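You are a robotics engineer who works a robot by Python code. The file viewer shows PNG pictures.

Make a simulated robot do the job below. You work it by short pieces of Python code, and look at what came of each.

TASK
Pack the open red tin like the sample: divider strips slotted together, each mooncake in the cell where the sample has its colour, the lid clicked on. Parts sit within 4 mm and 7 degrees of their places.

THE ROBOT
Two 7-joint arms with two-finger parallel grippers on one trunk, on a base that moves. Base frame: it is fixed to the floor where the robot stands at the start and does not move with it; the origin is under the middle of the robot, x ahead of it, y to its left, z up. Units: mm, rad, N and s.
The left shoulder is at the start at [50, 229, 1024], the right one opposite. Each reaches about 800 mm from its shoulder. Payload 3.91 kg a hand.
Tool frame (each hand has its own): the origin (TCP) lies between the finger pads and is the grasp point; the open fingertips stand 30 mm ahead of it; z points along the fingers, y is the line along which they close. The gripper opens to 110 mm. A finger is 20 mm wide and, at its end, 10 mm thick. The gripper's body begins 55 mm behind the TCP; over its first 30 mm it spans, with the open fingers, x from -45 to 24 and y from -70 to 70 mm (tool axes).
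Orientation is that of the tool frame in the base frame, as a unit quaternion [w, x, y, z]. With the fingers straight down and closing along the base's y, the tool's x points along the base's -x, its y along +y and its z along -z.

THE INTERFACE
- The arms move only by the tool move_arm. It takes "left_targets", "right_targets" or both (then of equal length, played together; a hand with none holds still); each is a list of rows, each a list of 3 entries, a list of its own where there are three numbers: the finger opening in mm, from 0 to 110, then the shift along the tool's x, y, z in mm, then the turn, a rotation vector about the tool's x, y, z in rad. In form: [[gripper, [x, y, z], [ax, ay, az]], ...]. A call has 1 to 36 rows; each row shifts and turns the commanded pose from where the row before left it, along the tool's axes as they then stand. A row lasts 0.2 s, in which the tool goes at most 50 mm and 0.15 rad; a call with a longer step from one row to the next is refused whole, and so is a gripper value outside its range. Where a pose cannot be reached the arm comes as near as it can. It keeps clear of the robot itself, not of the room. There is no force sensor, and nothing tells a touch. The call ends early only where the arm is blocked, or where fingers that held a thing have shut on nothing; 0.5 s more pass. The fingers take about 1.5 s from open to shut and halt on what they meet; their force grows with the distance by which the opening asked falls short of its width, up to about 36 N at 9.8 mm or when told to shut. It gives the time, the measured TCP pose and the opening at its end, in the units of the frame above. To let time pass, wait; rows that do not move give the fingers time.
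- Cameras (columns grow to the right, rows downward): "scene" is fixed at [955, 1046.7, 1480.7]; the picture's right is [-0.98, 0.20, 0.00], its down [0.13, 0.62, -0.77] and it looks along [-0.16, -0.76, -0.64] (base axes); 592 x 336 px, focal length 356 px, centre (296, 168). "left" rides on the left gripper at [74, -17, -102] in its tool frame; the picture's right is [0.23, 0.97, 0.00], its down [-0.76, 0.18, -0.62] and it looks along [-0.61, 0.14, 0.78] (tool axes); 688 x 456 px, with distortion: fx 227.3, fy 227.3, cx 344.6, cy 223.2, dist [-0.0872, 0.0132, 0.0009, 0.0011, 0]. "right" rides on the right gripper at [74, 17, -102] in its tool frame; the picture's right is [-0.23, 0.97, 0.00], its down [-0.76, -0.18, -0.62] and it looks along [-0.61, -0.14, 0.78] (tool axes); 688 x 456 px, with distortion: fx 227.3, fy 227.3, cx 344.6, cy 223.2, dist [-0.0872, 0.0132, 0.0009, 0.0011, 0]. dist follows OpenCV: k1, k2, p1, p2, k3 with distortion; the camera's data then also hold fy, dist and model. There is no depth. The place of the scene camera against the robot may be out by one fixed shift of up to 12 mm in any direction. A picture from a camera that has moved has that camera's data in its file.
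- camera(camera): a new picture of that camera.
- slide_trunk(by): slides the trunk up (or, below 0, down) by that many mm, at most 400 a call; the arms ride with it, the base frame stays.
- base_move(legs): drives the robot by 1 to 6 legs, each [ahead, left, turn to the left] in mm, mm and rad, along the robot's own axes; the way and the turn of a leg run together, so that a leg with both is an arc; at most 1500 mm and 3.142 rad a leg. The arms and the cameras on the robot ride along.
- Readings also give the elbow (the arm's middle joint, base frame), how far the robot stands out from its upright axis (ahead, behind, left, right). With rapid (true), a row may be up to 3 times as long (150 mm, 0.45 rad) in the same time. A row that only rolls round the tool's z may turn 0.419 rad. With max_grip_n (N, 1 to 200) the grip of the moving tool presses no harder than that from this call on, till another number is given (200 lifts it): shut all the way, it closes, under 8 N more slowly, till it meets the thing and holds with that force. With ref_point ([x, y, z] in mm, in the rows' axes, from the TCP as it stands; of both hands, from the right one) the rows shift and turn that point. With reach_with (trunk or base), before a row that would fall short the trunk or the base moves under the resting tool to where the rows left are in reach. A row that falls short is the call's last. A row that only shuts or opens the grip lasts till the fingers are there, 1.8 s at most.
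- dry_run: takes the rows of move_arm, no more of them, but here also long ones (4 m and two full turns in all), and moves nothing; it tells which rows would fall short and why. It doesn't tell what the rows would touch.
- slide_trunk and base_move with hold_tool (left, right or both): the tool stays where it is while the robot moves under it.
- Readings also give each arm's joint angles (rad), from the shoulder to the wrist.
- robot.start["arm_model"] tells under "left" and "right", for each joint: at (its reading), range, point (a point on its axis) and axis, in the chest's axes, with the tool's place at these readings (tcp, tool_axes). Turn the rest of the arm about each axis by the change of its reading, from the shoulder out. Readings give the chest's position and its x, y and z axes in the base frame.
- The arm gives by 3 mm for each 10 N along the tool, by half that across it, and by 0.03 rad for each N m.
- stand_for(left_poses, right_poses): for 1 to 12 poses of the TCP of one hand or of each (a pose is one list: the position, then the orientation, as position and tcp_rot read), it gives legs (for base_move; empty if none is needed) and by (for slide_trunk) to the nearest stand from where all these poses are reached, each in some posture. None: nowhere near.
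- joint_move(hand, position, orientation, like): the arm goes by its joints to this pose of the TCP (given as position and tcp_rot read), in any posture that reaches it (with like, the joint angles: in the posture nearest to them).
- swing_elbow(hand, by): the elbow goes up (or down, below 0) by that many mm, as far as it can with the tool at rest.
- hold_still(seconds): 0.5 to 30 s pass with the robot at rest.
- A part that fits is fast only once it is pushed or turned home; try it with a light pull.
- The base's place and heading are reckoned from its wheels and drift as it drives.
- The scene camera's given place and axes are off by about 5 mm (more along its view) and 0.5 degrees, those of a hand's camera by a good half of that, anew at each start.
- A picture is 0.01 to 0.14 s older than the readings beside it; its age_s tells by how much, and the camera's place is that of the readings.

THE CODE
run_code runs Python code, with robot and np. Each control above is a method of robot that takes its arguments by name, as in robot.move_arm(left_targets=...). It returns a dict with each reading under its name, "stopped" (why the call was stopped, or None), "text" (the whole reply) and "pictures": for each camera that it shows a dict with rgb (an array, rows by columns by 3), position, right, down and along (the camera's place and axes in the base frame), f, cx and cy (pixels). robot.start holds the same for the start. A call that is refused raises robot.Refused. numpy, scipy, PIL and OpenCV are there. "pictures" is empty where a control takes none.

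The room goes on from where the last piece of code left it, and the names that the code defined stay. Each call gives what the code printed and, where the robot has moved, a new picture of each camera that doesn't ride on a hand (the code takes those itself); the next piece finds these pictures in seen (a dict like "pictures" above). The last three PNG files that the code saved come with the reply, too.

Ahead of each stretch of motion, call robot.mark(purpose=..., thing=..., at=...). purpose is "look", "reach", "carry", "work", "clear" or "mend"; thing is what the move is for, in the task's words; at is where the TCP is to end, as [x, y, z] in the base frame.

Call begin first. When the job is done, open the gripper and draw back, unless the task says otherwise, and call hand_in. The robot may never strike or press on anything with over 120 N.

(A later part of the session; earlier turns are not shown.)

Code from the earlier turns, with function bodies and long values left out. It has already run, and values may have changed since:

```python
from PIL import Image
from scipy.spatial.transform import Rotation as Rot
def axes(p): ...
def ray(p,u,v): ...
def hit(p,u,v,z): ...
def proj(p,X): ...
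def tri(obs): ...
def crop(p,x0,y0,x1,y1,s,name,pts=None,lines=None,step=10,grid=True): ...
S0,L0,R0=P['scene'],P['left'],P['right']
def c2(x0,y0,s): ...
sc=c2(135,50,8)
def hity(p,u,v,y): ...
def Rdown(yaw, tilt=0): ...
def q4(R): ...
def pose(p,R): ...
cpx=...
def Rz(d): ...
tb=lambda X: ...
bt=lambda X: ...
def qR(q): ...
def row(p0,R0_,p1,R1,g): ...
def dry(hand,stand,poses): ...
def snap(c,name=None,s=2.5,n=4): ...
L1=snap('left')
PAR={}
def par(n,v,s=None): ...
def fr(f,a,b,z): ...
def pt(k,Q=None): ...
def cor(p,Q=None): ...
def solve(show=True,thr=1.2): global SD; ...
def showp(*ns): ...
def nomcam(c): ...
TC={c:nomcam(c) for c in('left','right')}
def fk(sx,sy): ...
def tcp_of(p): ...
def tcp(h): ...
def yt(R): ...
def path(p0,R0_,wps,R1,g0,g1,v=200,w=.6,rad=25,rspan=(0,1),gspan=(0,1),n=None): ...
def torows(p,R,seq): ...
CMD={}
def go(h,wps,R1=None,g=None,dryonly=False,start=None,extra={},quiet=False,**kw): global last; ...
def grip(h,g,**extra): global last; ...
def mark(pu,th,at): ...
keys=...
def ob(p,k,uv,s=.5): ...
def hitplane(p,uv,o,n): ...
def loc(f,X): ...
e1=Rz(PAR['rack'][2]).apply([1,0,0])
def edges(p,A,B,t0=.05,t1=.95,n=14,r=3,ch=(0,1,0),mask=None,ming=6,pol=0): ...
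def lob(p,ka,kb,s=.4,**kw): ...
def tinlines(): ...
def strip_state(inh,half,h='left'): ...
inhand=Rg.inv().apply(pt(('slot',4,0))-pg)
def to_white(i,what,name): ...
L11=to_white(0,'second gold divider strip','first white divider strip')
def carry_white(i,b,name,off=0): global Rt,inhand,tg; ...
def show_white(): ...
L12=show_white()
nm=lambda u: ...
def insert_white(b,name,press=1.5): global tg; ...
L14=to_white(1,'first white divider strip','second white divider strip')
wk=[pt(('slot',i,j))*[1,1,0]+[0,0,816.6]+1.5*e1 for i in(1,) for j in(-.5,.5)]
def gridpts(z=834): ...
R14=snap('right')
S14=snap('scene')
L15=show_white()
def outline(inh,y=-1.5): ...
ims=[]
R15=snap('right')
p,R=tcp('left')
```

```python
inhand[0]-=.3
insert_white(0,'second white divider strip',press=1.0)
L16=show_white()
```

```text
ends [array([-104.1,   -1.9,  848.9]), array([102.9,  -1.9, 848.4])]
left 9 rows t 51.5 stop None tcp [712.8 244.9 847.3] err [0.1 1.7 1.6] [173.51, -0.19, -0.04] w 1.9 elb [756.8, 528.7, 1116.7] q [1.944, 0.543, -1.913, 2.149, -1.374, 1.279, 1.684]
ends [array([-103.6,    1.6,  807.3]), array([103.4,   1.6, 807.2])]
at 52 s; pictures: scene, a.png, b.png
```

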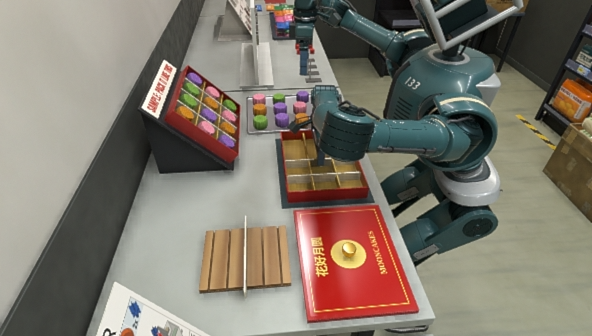

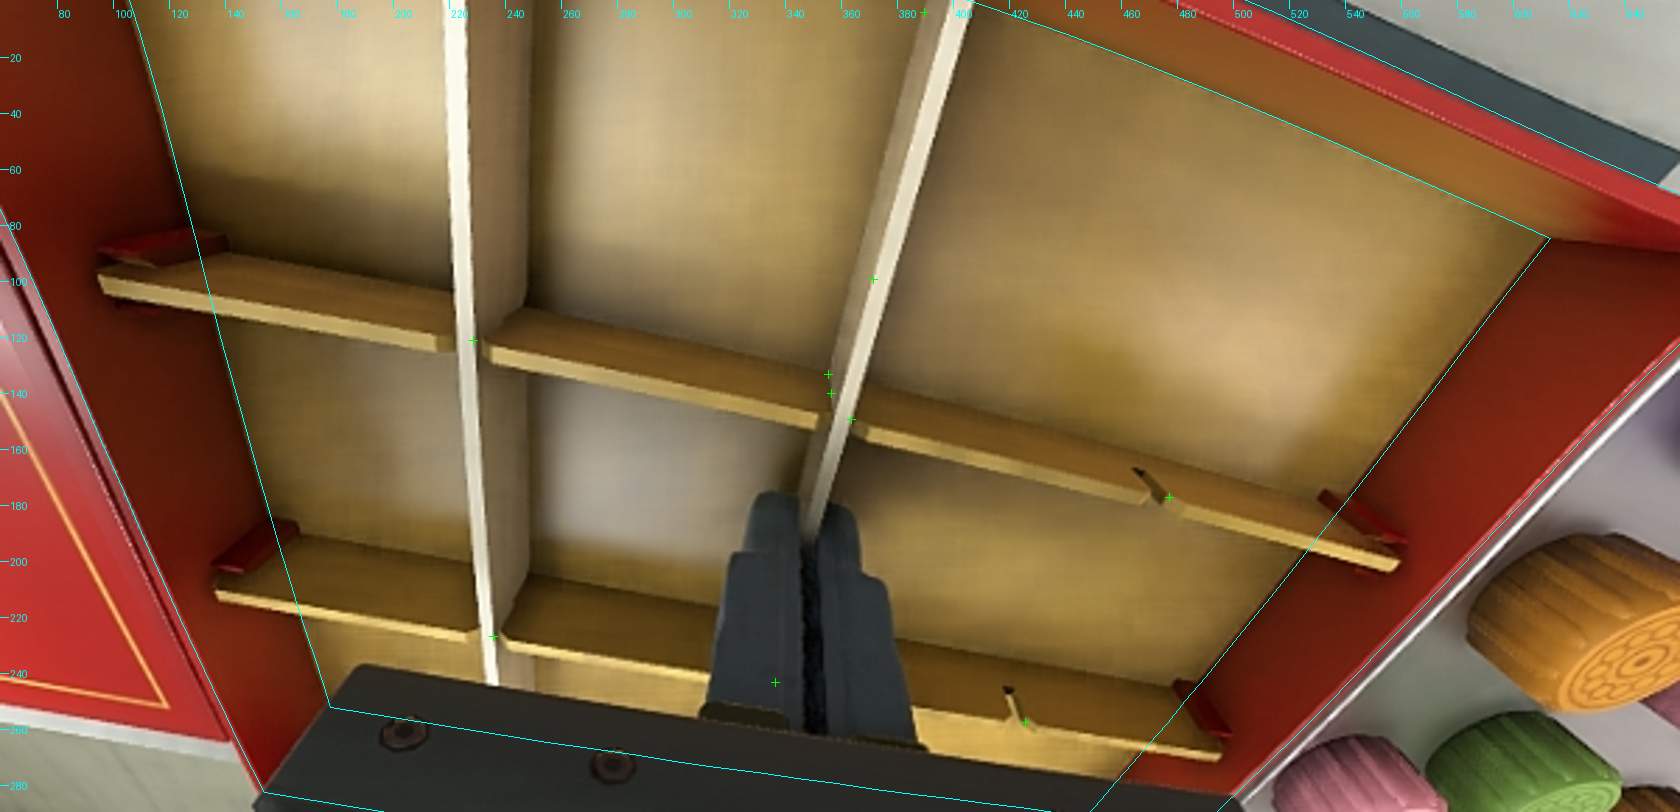

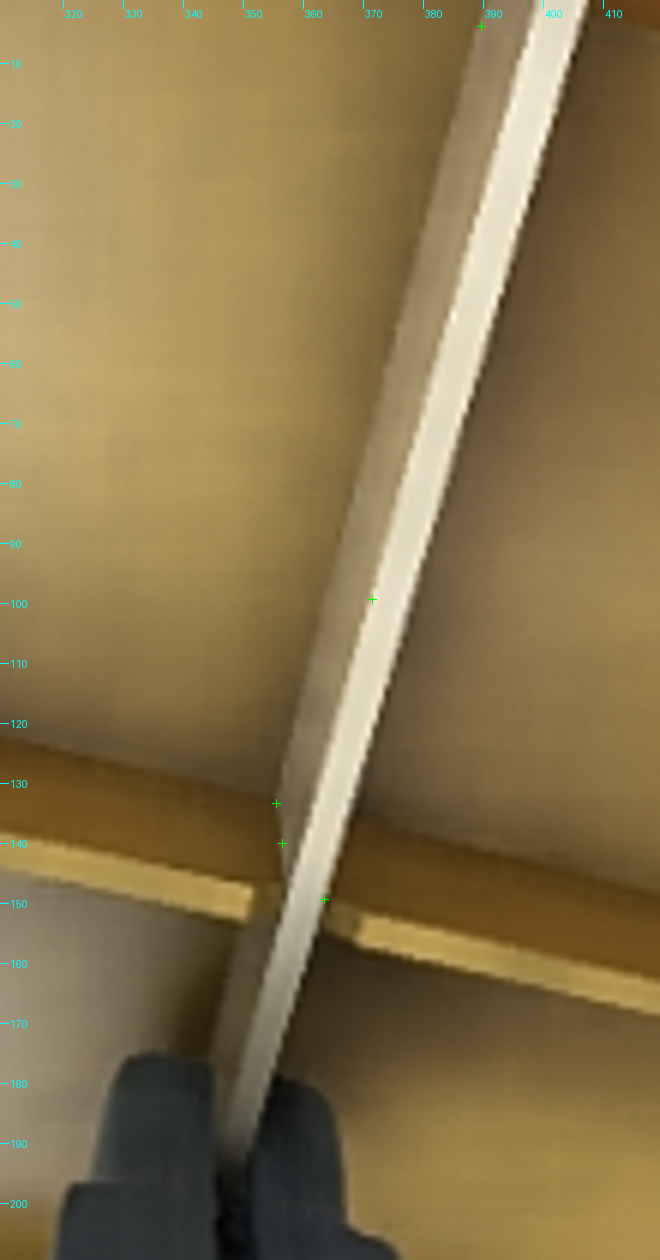

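```python
def est(h,k=.4):
    p,R=tcp(h)
    if h not in CMD: return p,R
    pc,Rc=CMD[h];return pc+k*(p-pc),Rc*Rot.from_rotvec(k*(Rc.inv()*R).as_rotvec())
_go=go
def go(h,wps,R1=None,g=None,k=.4,**kw): return _go(h,wps,R1,g,start=est(h,k),**kw)
L17=to_white(2,'second white divider strip','third white divider strip')
crop(cor(L17),375,0,410,30,12,'a.png',pts=[pt(('slot',2,0))+Rz(PAR['rack'][2]).apply([1.5,-x,-z]) for x,z in((100.5,0),(103.5,3),(103.5,24),(100.5,27))])
R17=snap('right');crop(cor(R17),340,0,620,160,5,'c.png',pts=gridpts())
def circ(c,r,z,n=36):
    a=np.linspace(0,2*np.pi,n+1);Pp=[np.array([c[0]+r*np.cos(t),c[1]+r*np.sin(t),z]) for t in a];return list(zip(Pp[:-1],Pp[1:]))
ln=[]
for k in cpx: ln+=circ(PAR['c'+k],24,PAR['cz'][0]-2)+circ(PAR['c'+k],24,804)
crop(cor(R17),160,20,410,245,5,'b.png',lines=ln)
for k in cpx: print(k,loc(PAR['tin'],pt(('cake',k))))
```

```text
grip 24.3 None [714.1 242.9 847.1] [173.56, 0.33, 0.12]
left 19 rows t 56.6 stop None tcp [961.5 525.4 872.2] err [-1.2  1.   0.2] [83.47, 0.3, 0.3] w 24.3 elb [695.1, 669.3, 1063.9] q [1.843, 1.072, -1.854, 1.386, -1.433, 1.548, -1.115]
p1 [ 171.4 -389.5  836.7]
g1 [  97.4 -387.5  836.7]
v1 [   5.1 -401.5  836.7]
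o1 [ -64.7 -405.6  836.7]
o2 [ 170.5 -314.6  836.7]
v2 [  96.5 -317.   836.7]
p2 [  25.8 -318.1  836.7]
g2 [ -39.2 -289.5  836.7]
g3 [ 170.  -234.5  836.7]
v3 [  95.4 -243.   836.7]
o3 [  27.1 -236.1  836.7]
p3 [ -64.1 -230.1  836.7]
at 57 s; pictures: scene, a.png, c.png, b.png
```

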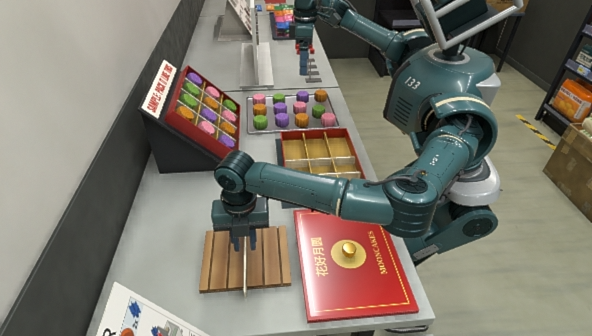

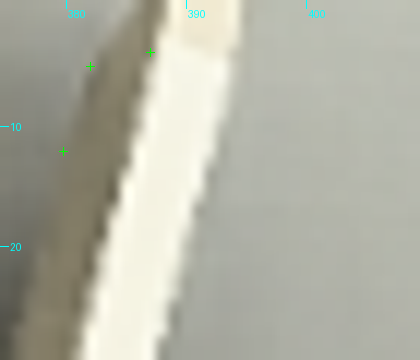

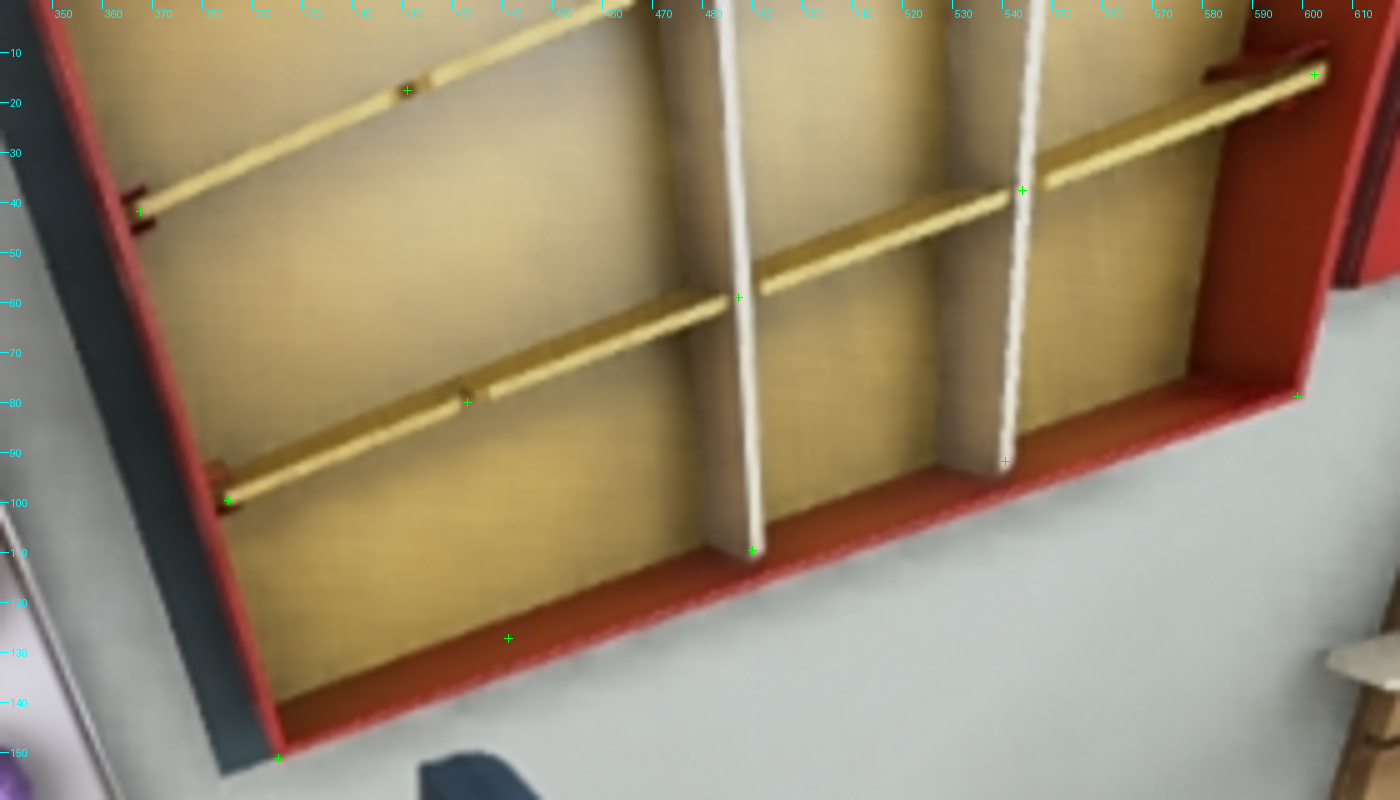

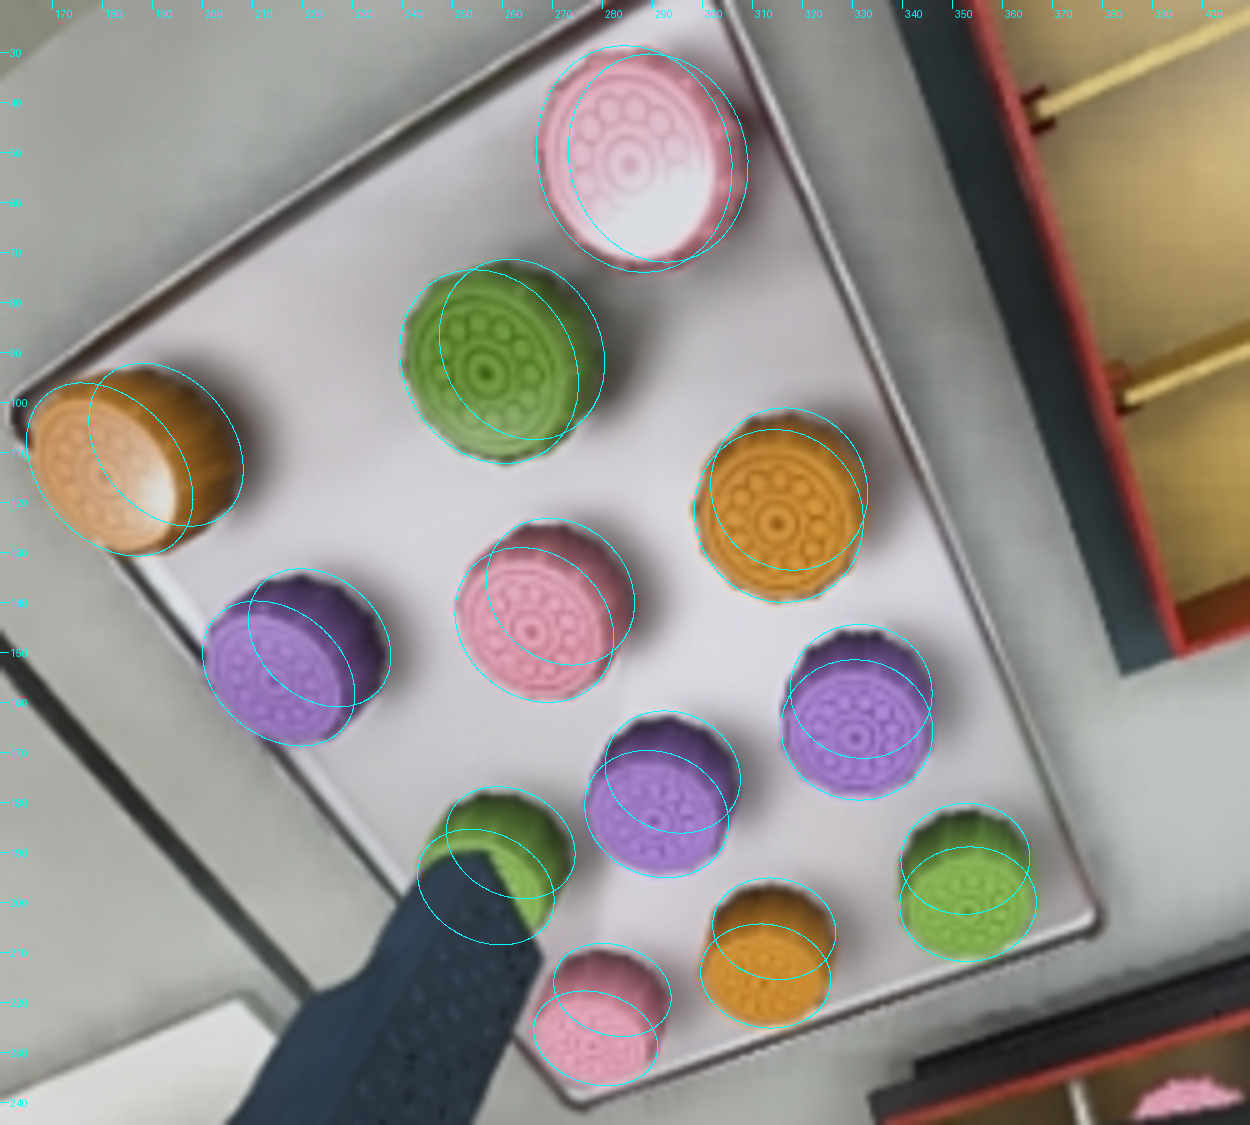

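```python
TY=PAR['tin'][2]
left_c=list(cpx)
def clearance(k,yaw,op=62):
    R=Rdown(TY+yaw);m=99
    for j in left_c:
        if j==k: continue
        d=R.inv().apply(pt(('cake',j))-pt(('cake',k)))
        dx=max(abs(d[0])-10,0);dy=max(abs(d[1])-op/2-10,op/2-abs(d[1]),0)
        m=min(m,np.hypot(dx,dy)-24)
    return m
for k in cpx: print(k,[round(clearance(k,y),1) for y in(-150,-135,-120,-105,-90)])
print('sample rim',[loc(PAR['tin'],tri([(cor(S0),*sc(*a)),(cor(L1),*b)])[0]) for a,b in[((828,835),(290,225)),((843,440),(137.5,218))]])
tg=pt(('cake','o1'));tg[2]=900
go('right',[tg+[10,20,45],tg],Rdown(TY-135),62,rad=60,dryonly=True,w=.62)
```

```text
p1 [np.float64(12.1), np.float64(18.9), np.float64(11.0), np.float64(7.9), np.float64(9.1)]
g1 [np.float64(7.9), np.float64(16.3), np.float64(11.0), np.float64(7.9), np.float64(9.1)]
v1 [np.float64(28.5), np.float64(18.6), np.float64(9.3), np.float64(4.1), np.float64(4.8)]
o1 [np.float64(28.5), np.float64(18.6), np.float64(9.3), np.float64(4.1), np.float64(4.8)]
o2 [np.float64(12.1), np.float64(20.2), np.float64(12.4), np.float64(8.0), np.float64(9.0)]
v2 [np.float64(7.9), np.float64(16.3), np.float64(8.8), np.float64(4.5), np.float64(5.6)]
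p2 [np.float64(12.0), np.float64(5.8), np.float64(5.6), np.float64(4.5), np.float64(5.6)]
g2 [np.float64(-1.2), np.float64(-0.5), np.float64(5.6), np.float64(5.3), np.float64(6.4)]
g3 [np.float64(17.2), np.float64(24.9), np.float64(15.7), np.float64(9.8), np.float64(9.6)]
v3 [np.float64(11.2), np.float64(11.5), np.float64(4.2), np.float64(2.7), np.float64(3.3)]
o3 [np.float64(19.5), np.float64(11.5), np.float64(4.2), np.float64(2.7), np.float64(3.3)]
p3 [np.float64(-1.2), np.float64(-0.5), np.float64(6.8), np.float64(16.9), np.float64(25.8)]
sample rim [array([233.4,  -3.6, 861.7]), array([ 236.4, -296. ,  856.8])]
DRY 20 every row is in reach
at 57 s; pictures: scene
```

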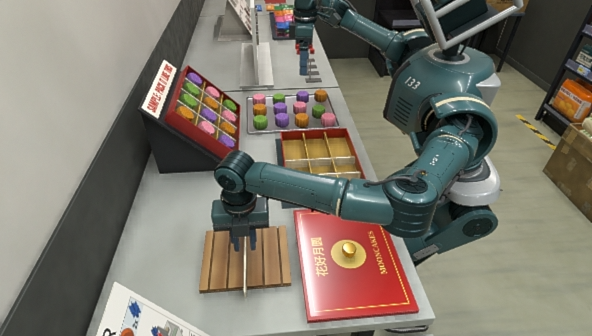

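```python
mark('reach','orange mooncake',tg)
go('right',[tg+[10,20,45],tg],Rdown(TY-135),62,rad=60,w=.62)
R18=snap('right');crop(cor(R18),0,0,688,300,2.4,'c.png',pts=[pt(('cake',k)) for k in('o1','v1','g2','p3','p2')],step=20)
carry_white(2,-69.8,'third white divider strip')
L18=show_white()
```

```text
right 20 rows t 60.9 stop None tcp [ 602.5 -153.3  900.6] err [-1.1 -0.6  0.6] [-141.5, 0.06, 0.01] w 62.3 elb [337.5, -286.3, 1054.0] q [1.972, 1.372, -1.772, 2.18, -1.395, 1.684, -0.14]
left 3 rows t 62.0 stop None tcp [962.4 524.7 846.3] err [-0.3  0.4 -0.7] [83.61, -0.18, -0.32] w 24.3 elb [702.3, 669.2, 1057.7] q [1.819, 1.061, -1.901, 1.384, -1.433, 1.491, -1.114]
grip 2.2 None [962.3 525.  846.2] [83.63, -0.13, -0.26]
[ 0.7 -0.5 13.2]
left 19 rows t 66.9 stop None tcp [706.2 173.5 888.7] err [ 1.1 -0.2  0.4] [173.53, 0.01, 0.17] w 2.1 elb [756.1, 462.8, 1146.1] q [2.007, 0.312, -1.836, 1.95, -1.222, 1.316, 1.698]
ends [array([-102.3,  -69.9,  848.1]), array([104.7, -69.9, 848.7])]
at 67 s; pictures: scene, c.png, a.png, b.png
```

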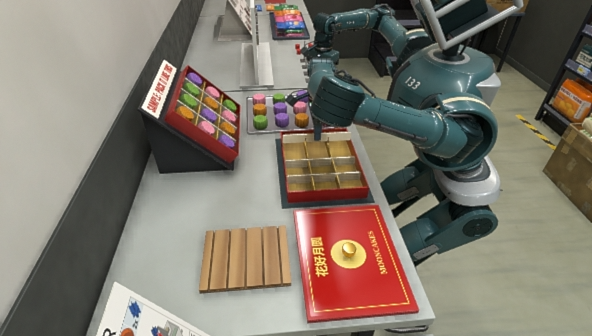

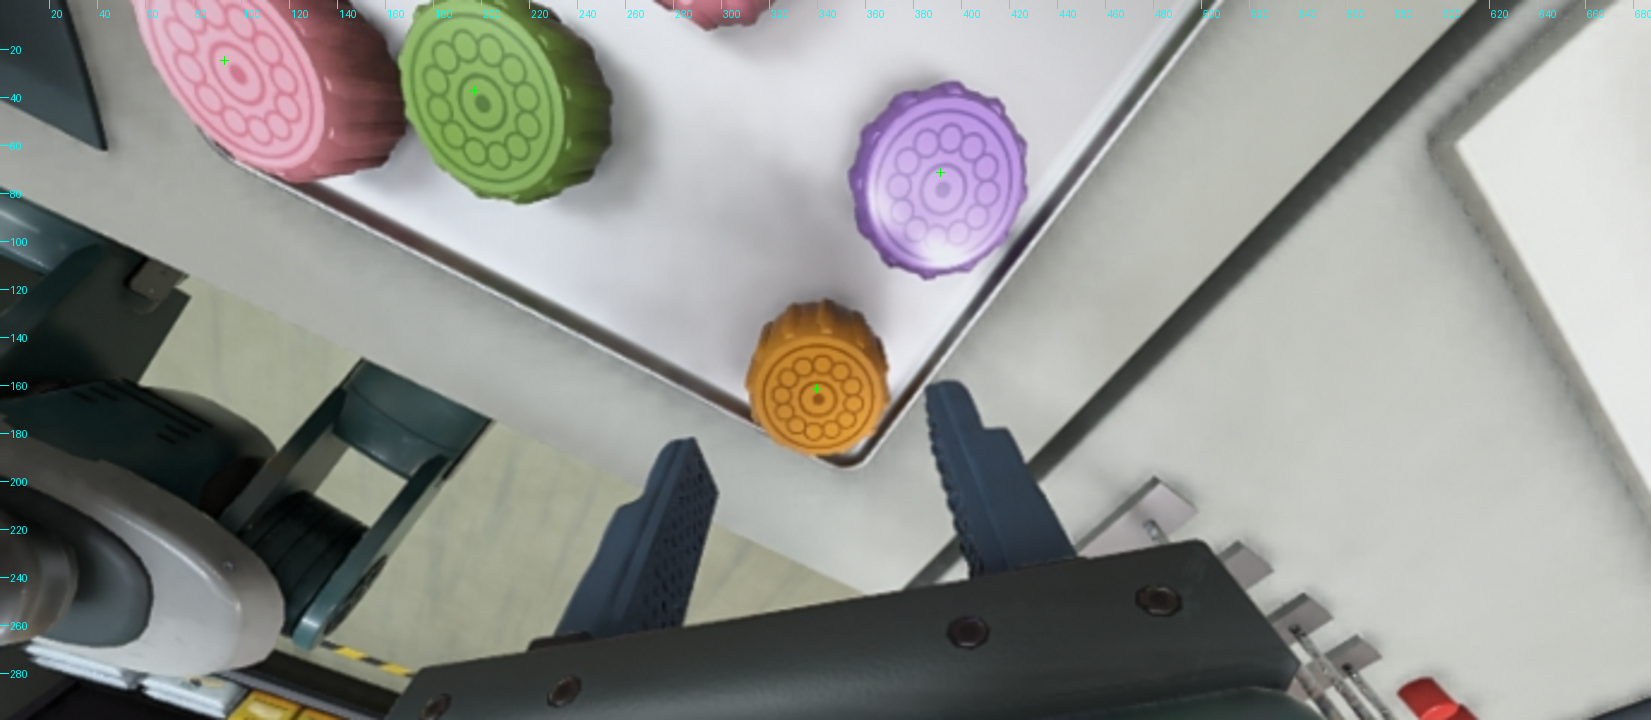

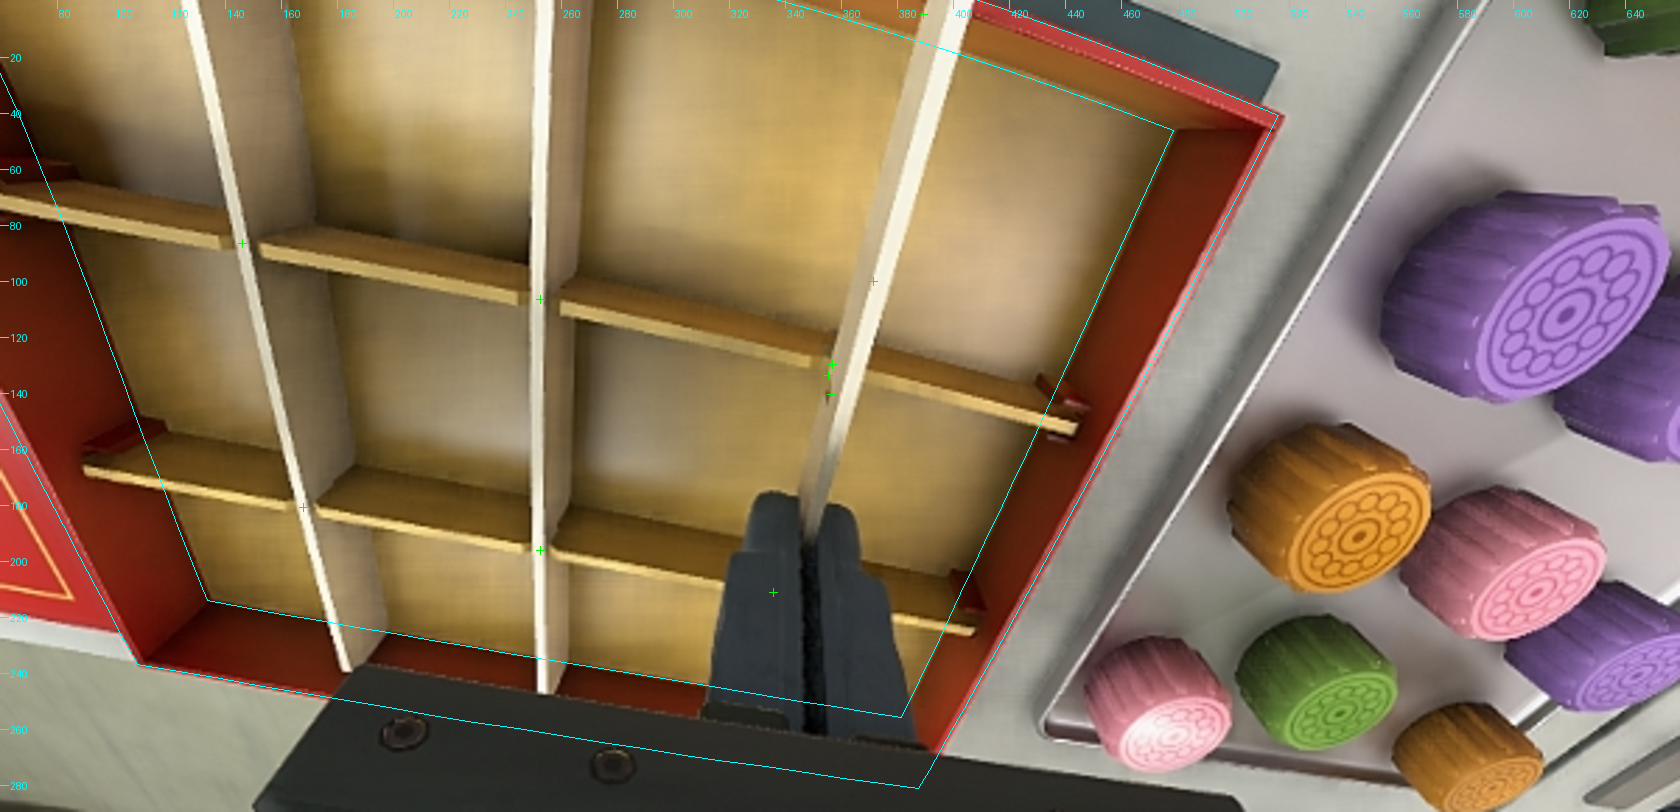

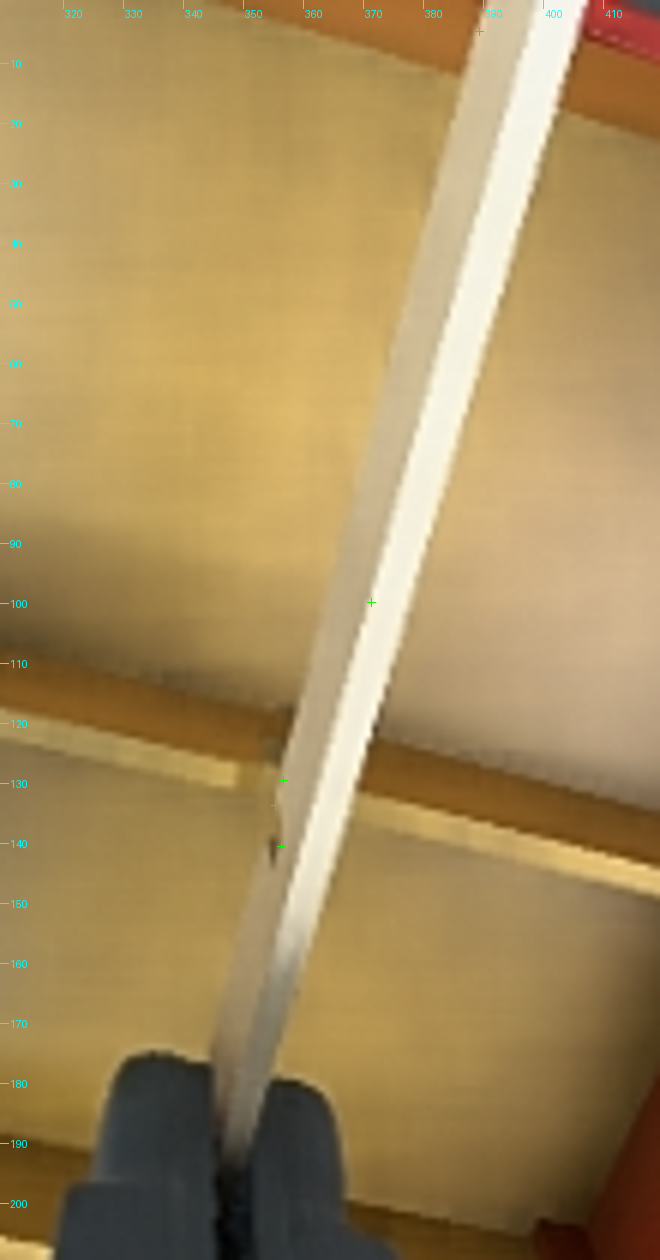

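```python
insert_white(-69.9,'third white divider strip',press=1.0)
L19=show_white()
```

```text
ends [array([-102.3,  -69.9,  848.1]), array([104.7, -69.9, 848.7])]
left 9 rows t 69.0 stop None tcp [704.  174.2 848.3] err [-1.1  0.6  2.5] [173.4, 0.05, -0.17] w 2.1 elb [761.0, 451.7, 1133.0] q [1.951, 0.29, -1.911, 1.965, -1.3, 1.234, 1.724]
ends [array([-104.8,  -69.1,  808.4]), array([102.2, -69.6, 807.8])]
at 69 s; pictures: scene, a.png, b.png
```

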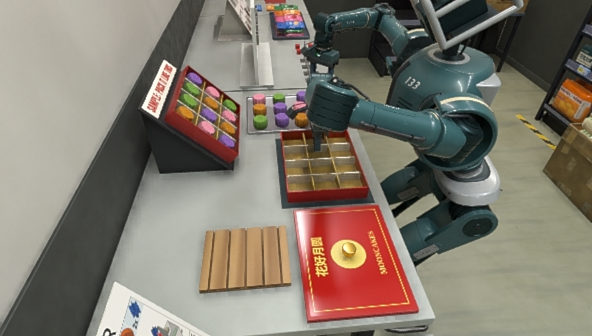

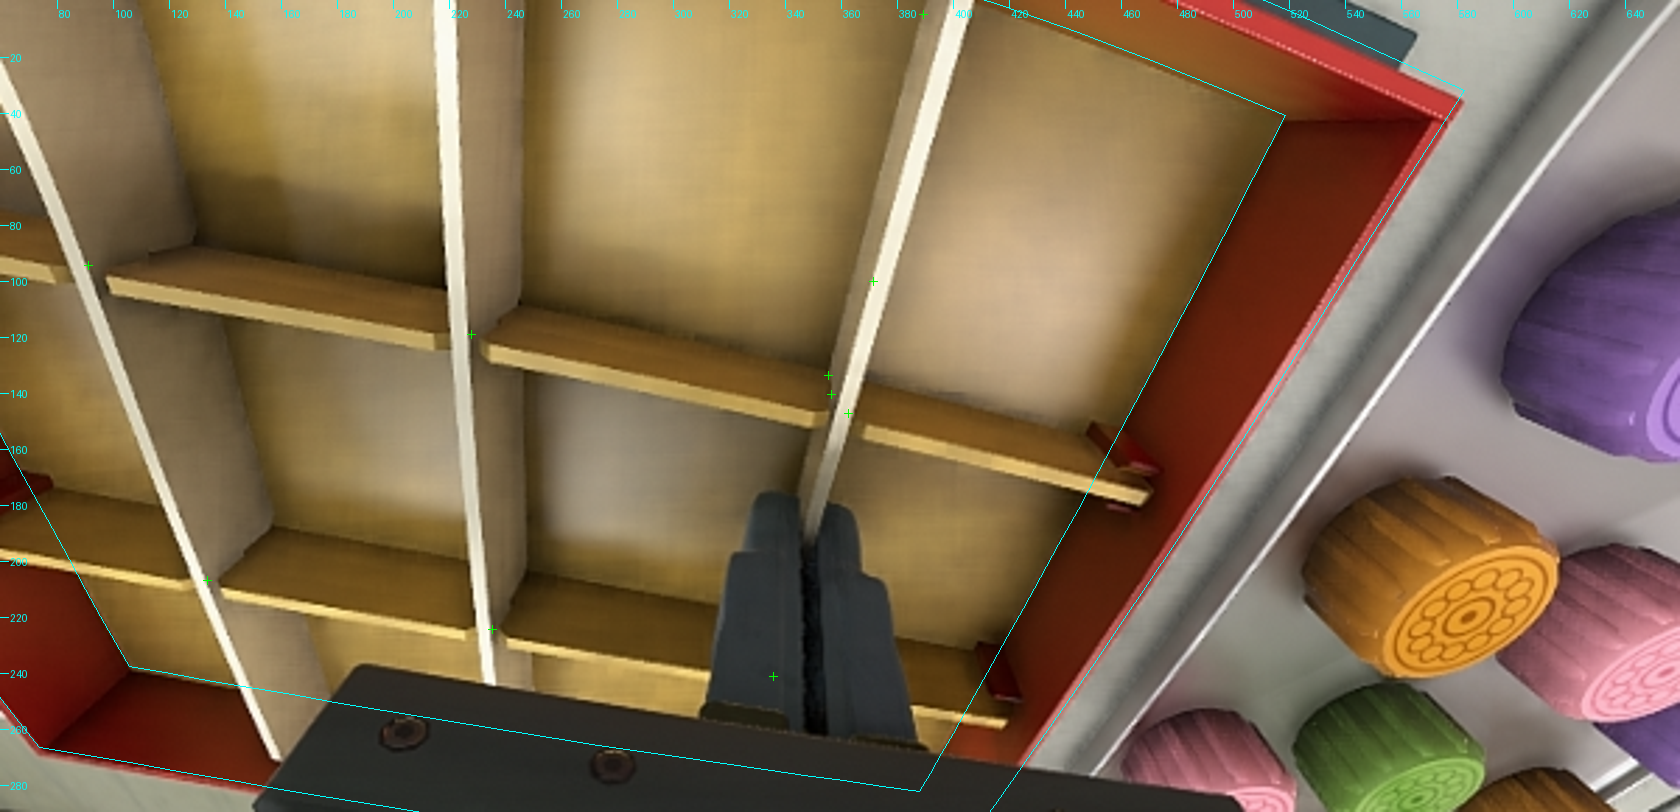

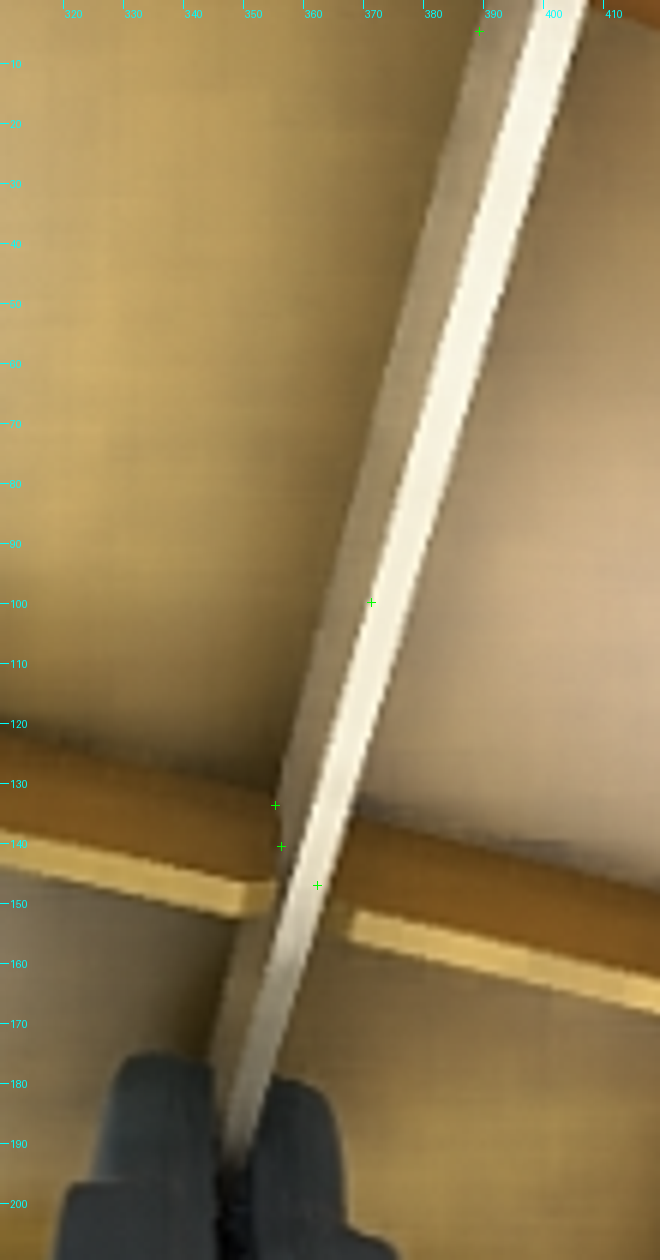

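```python
p,R=tcp('left')
mark('clear','third white divider strip',p)
grip('left',24)
L20=snap('left');crop(cor(L20),60,0,660,290,2.6,'a.png',pts=gridpts(),lines=tinlines(),step=20)
tg=fr(PAR['lid'],0,0,915)
mark('reach','lid knob',tg)
go('left',[[p[0],p[1],915],tg],Rdown(PAR['lid'][2]+180),56,v=200,rad=35,gspan=(.3,.9))
L21=snap('left');crop(cor(L21),0,0,688,320,2.4,'b.png',pts=[pt(k) for k in keys if k[0].startswith('lid')],lines=tinlines(),step=20)
crop(cor(R18),50,0,450,215,4,'c.png',step=20)
```

```text
grip 24.0 None [703.7 172.9 846.5] [173.45, 0.12, -0.26]
left 14 rows t 73.1 stop None tcp [733.3 568.7 914.1] err [-0.7  0.6 -0.9] [173.37, -0.02, -0.13] w 56.5 elb [532.9, 764.1, 994.7] q [2.264, 1.745, -1.892, 2.271, -1.415, 1.923, 0.731]
at 73 s; pictures: scene, a.png, b.png, c.png
```

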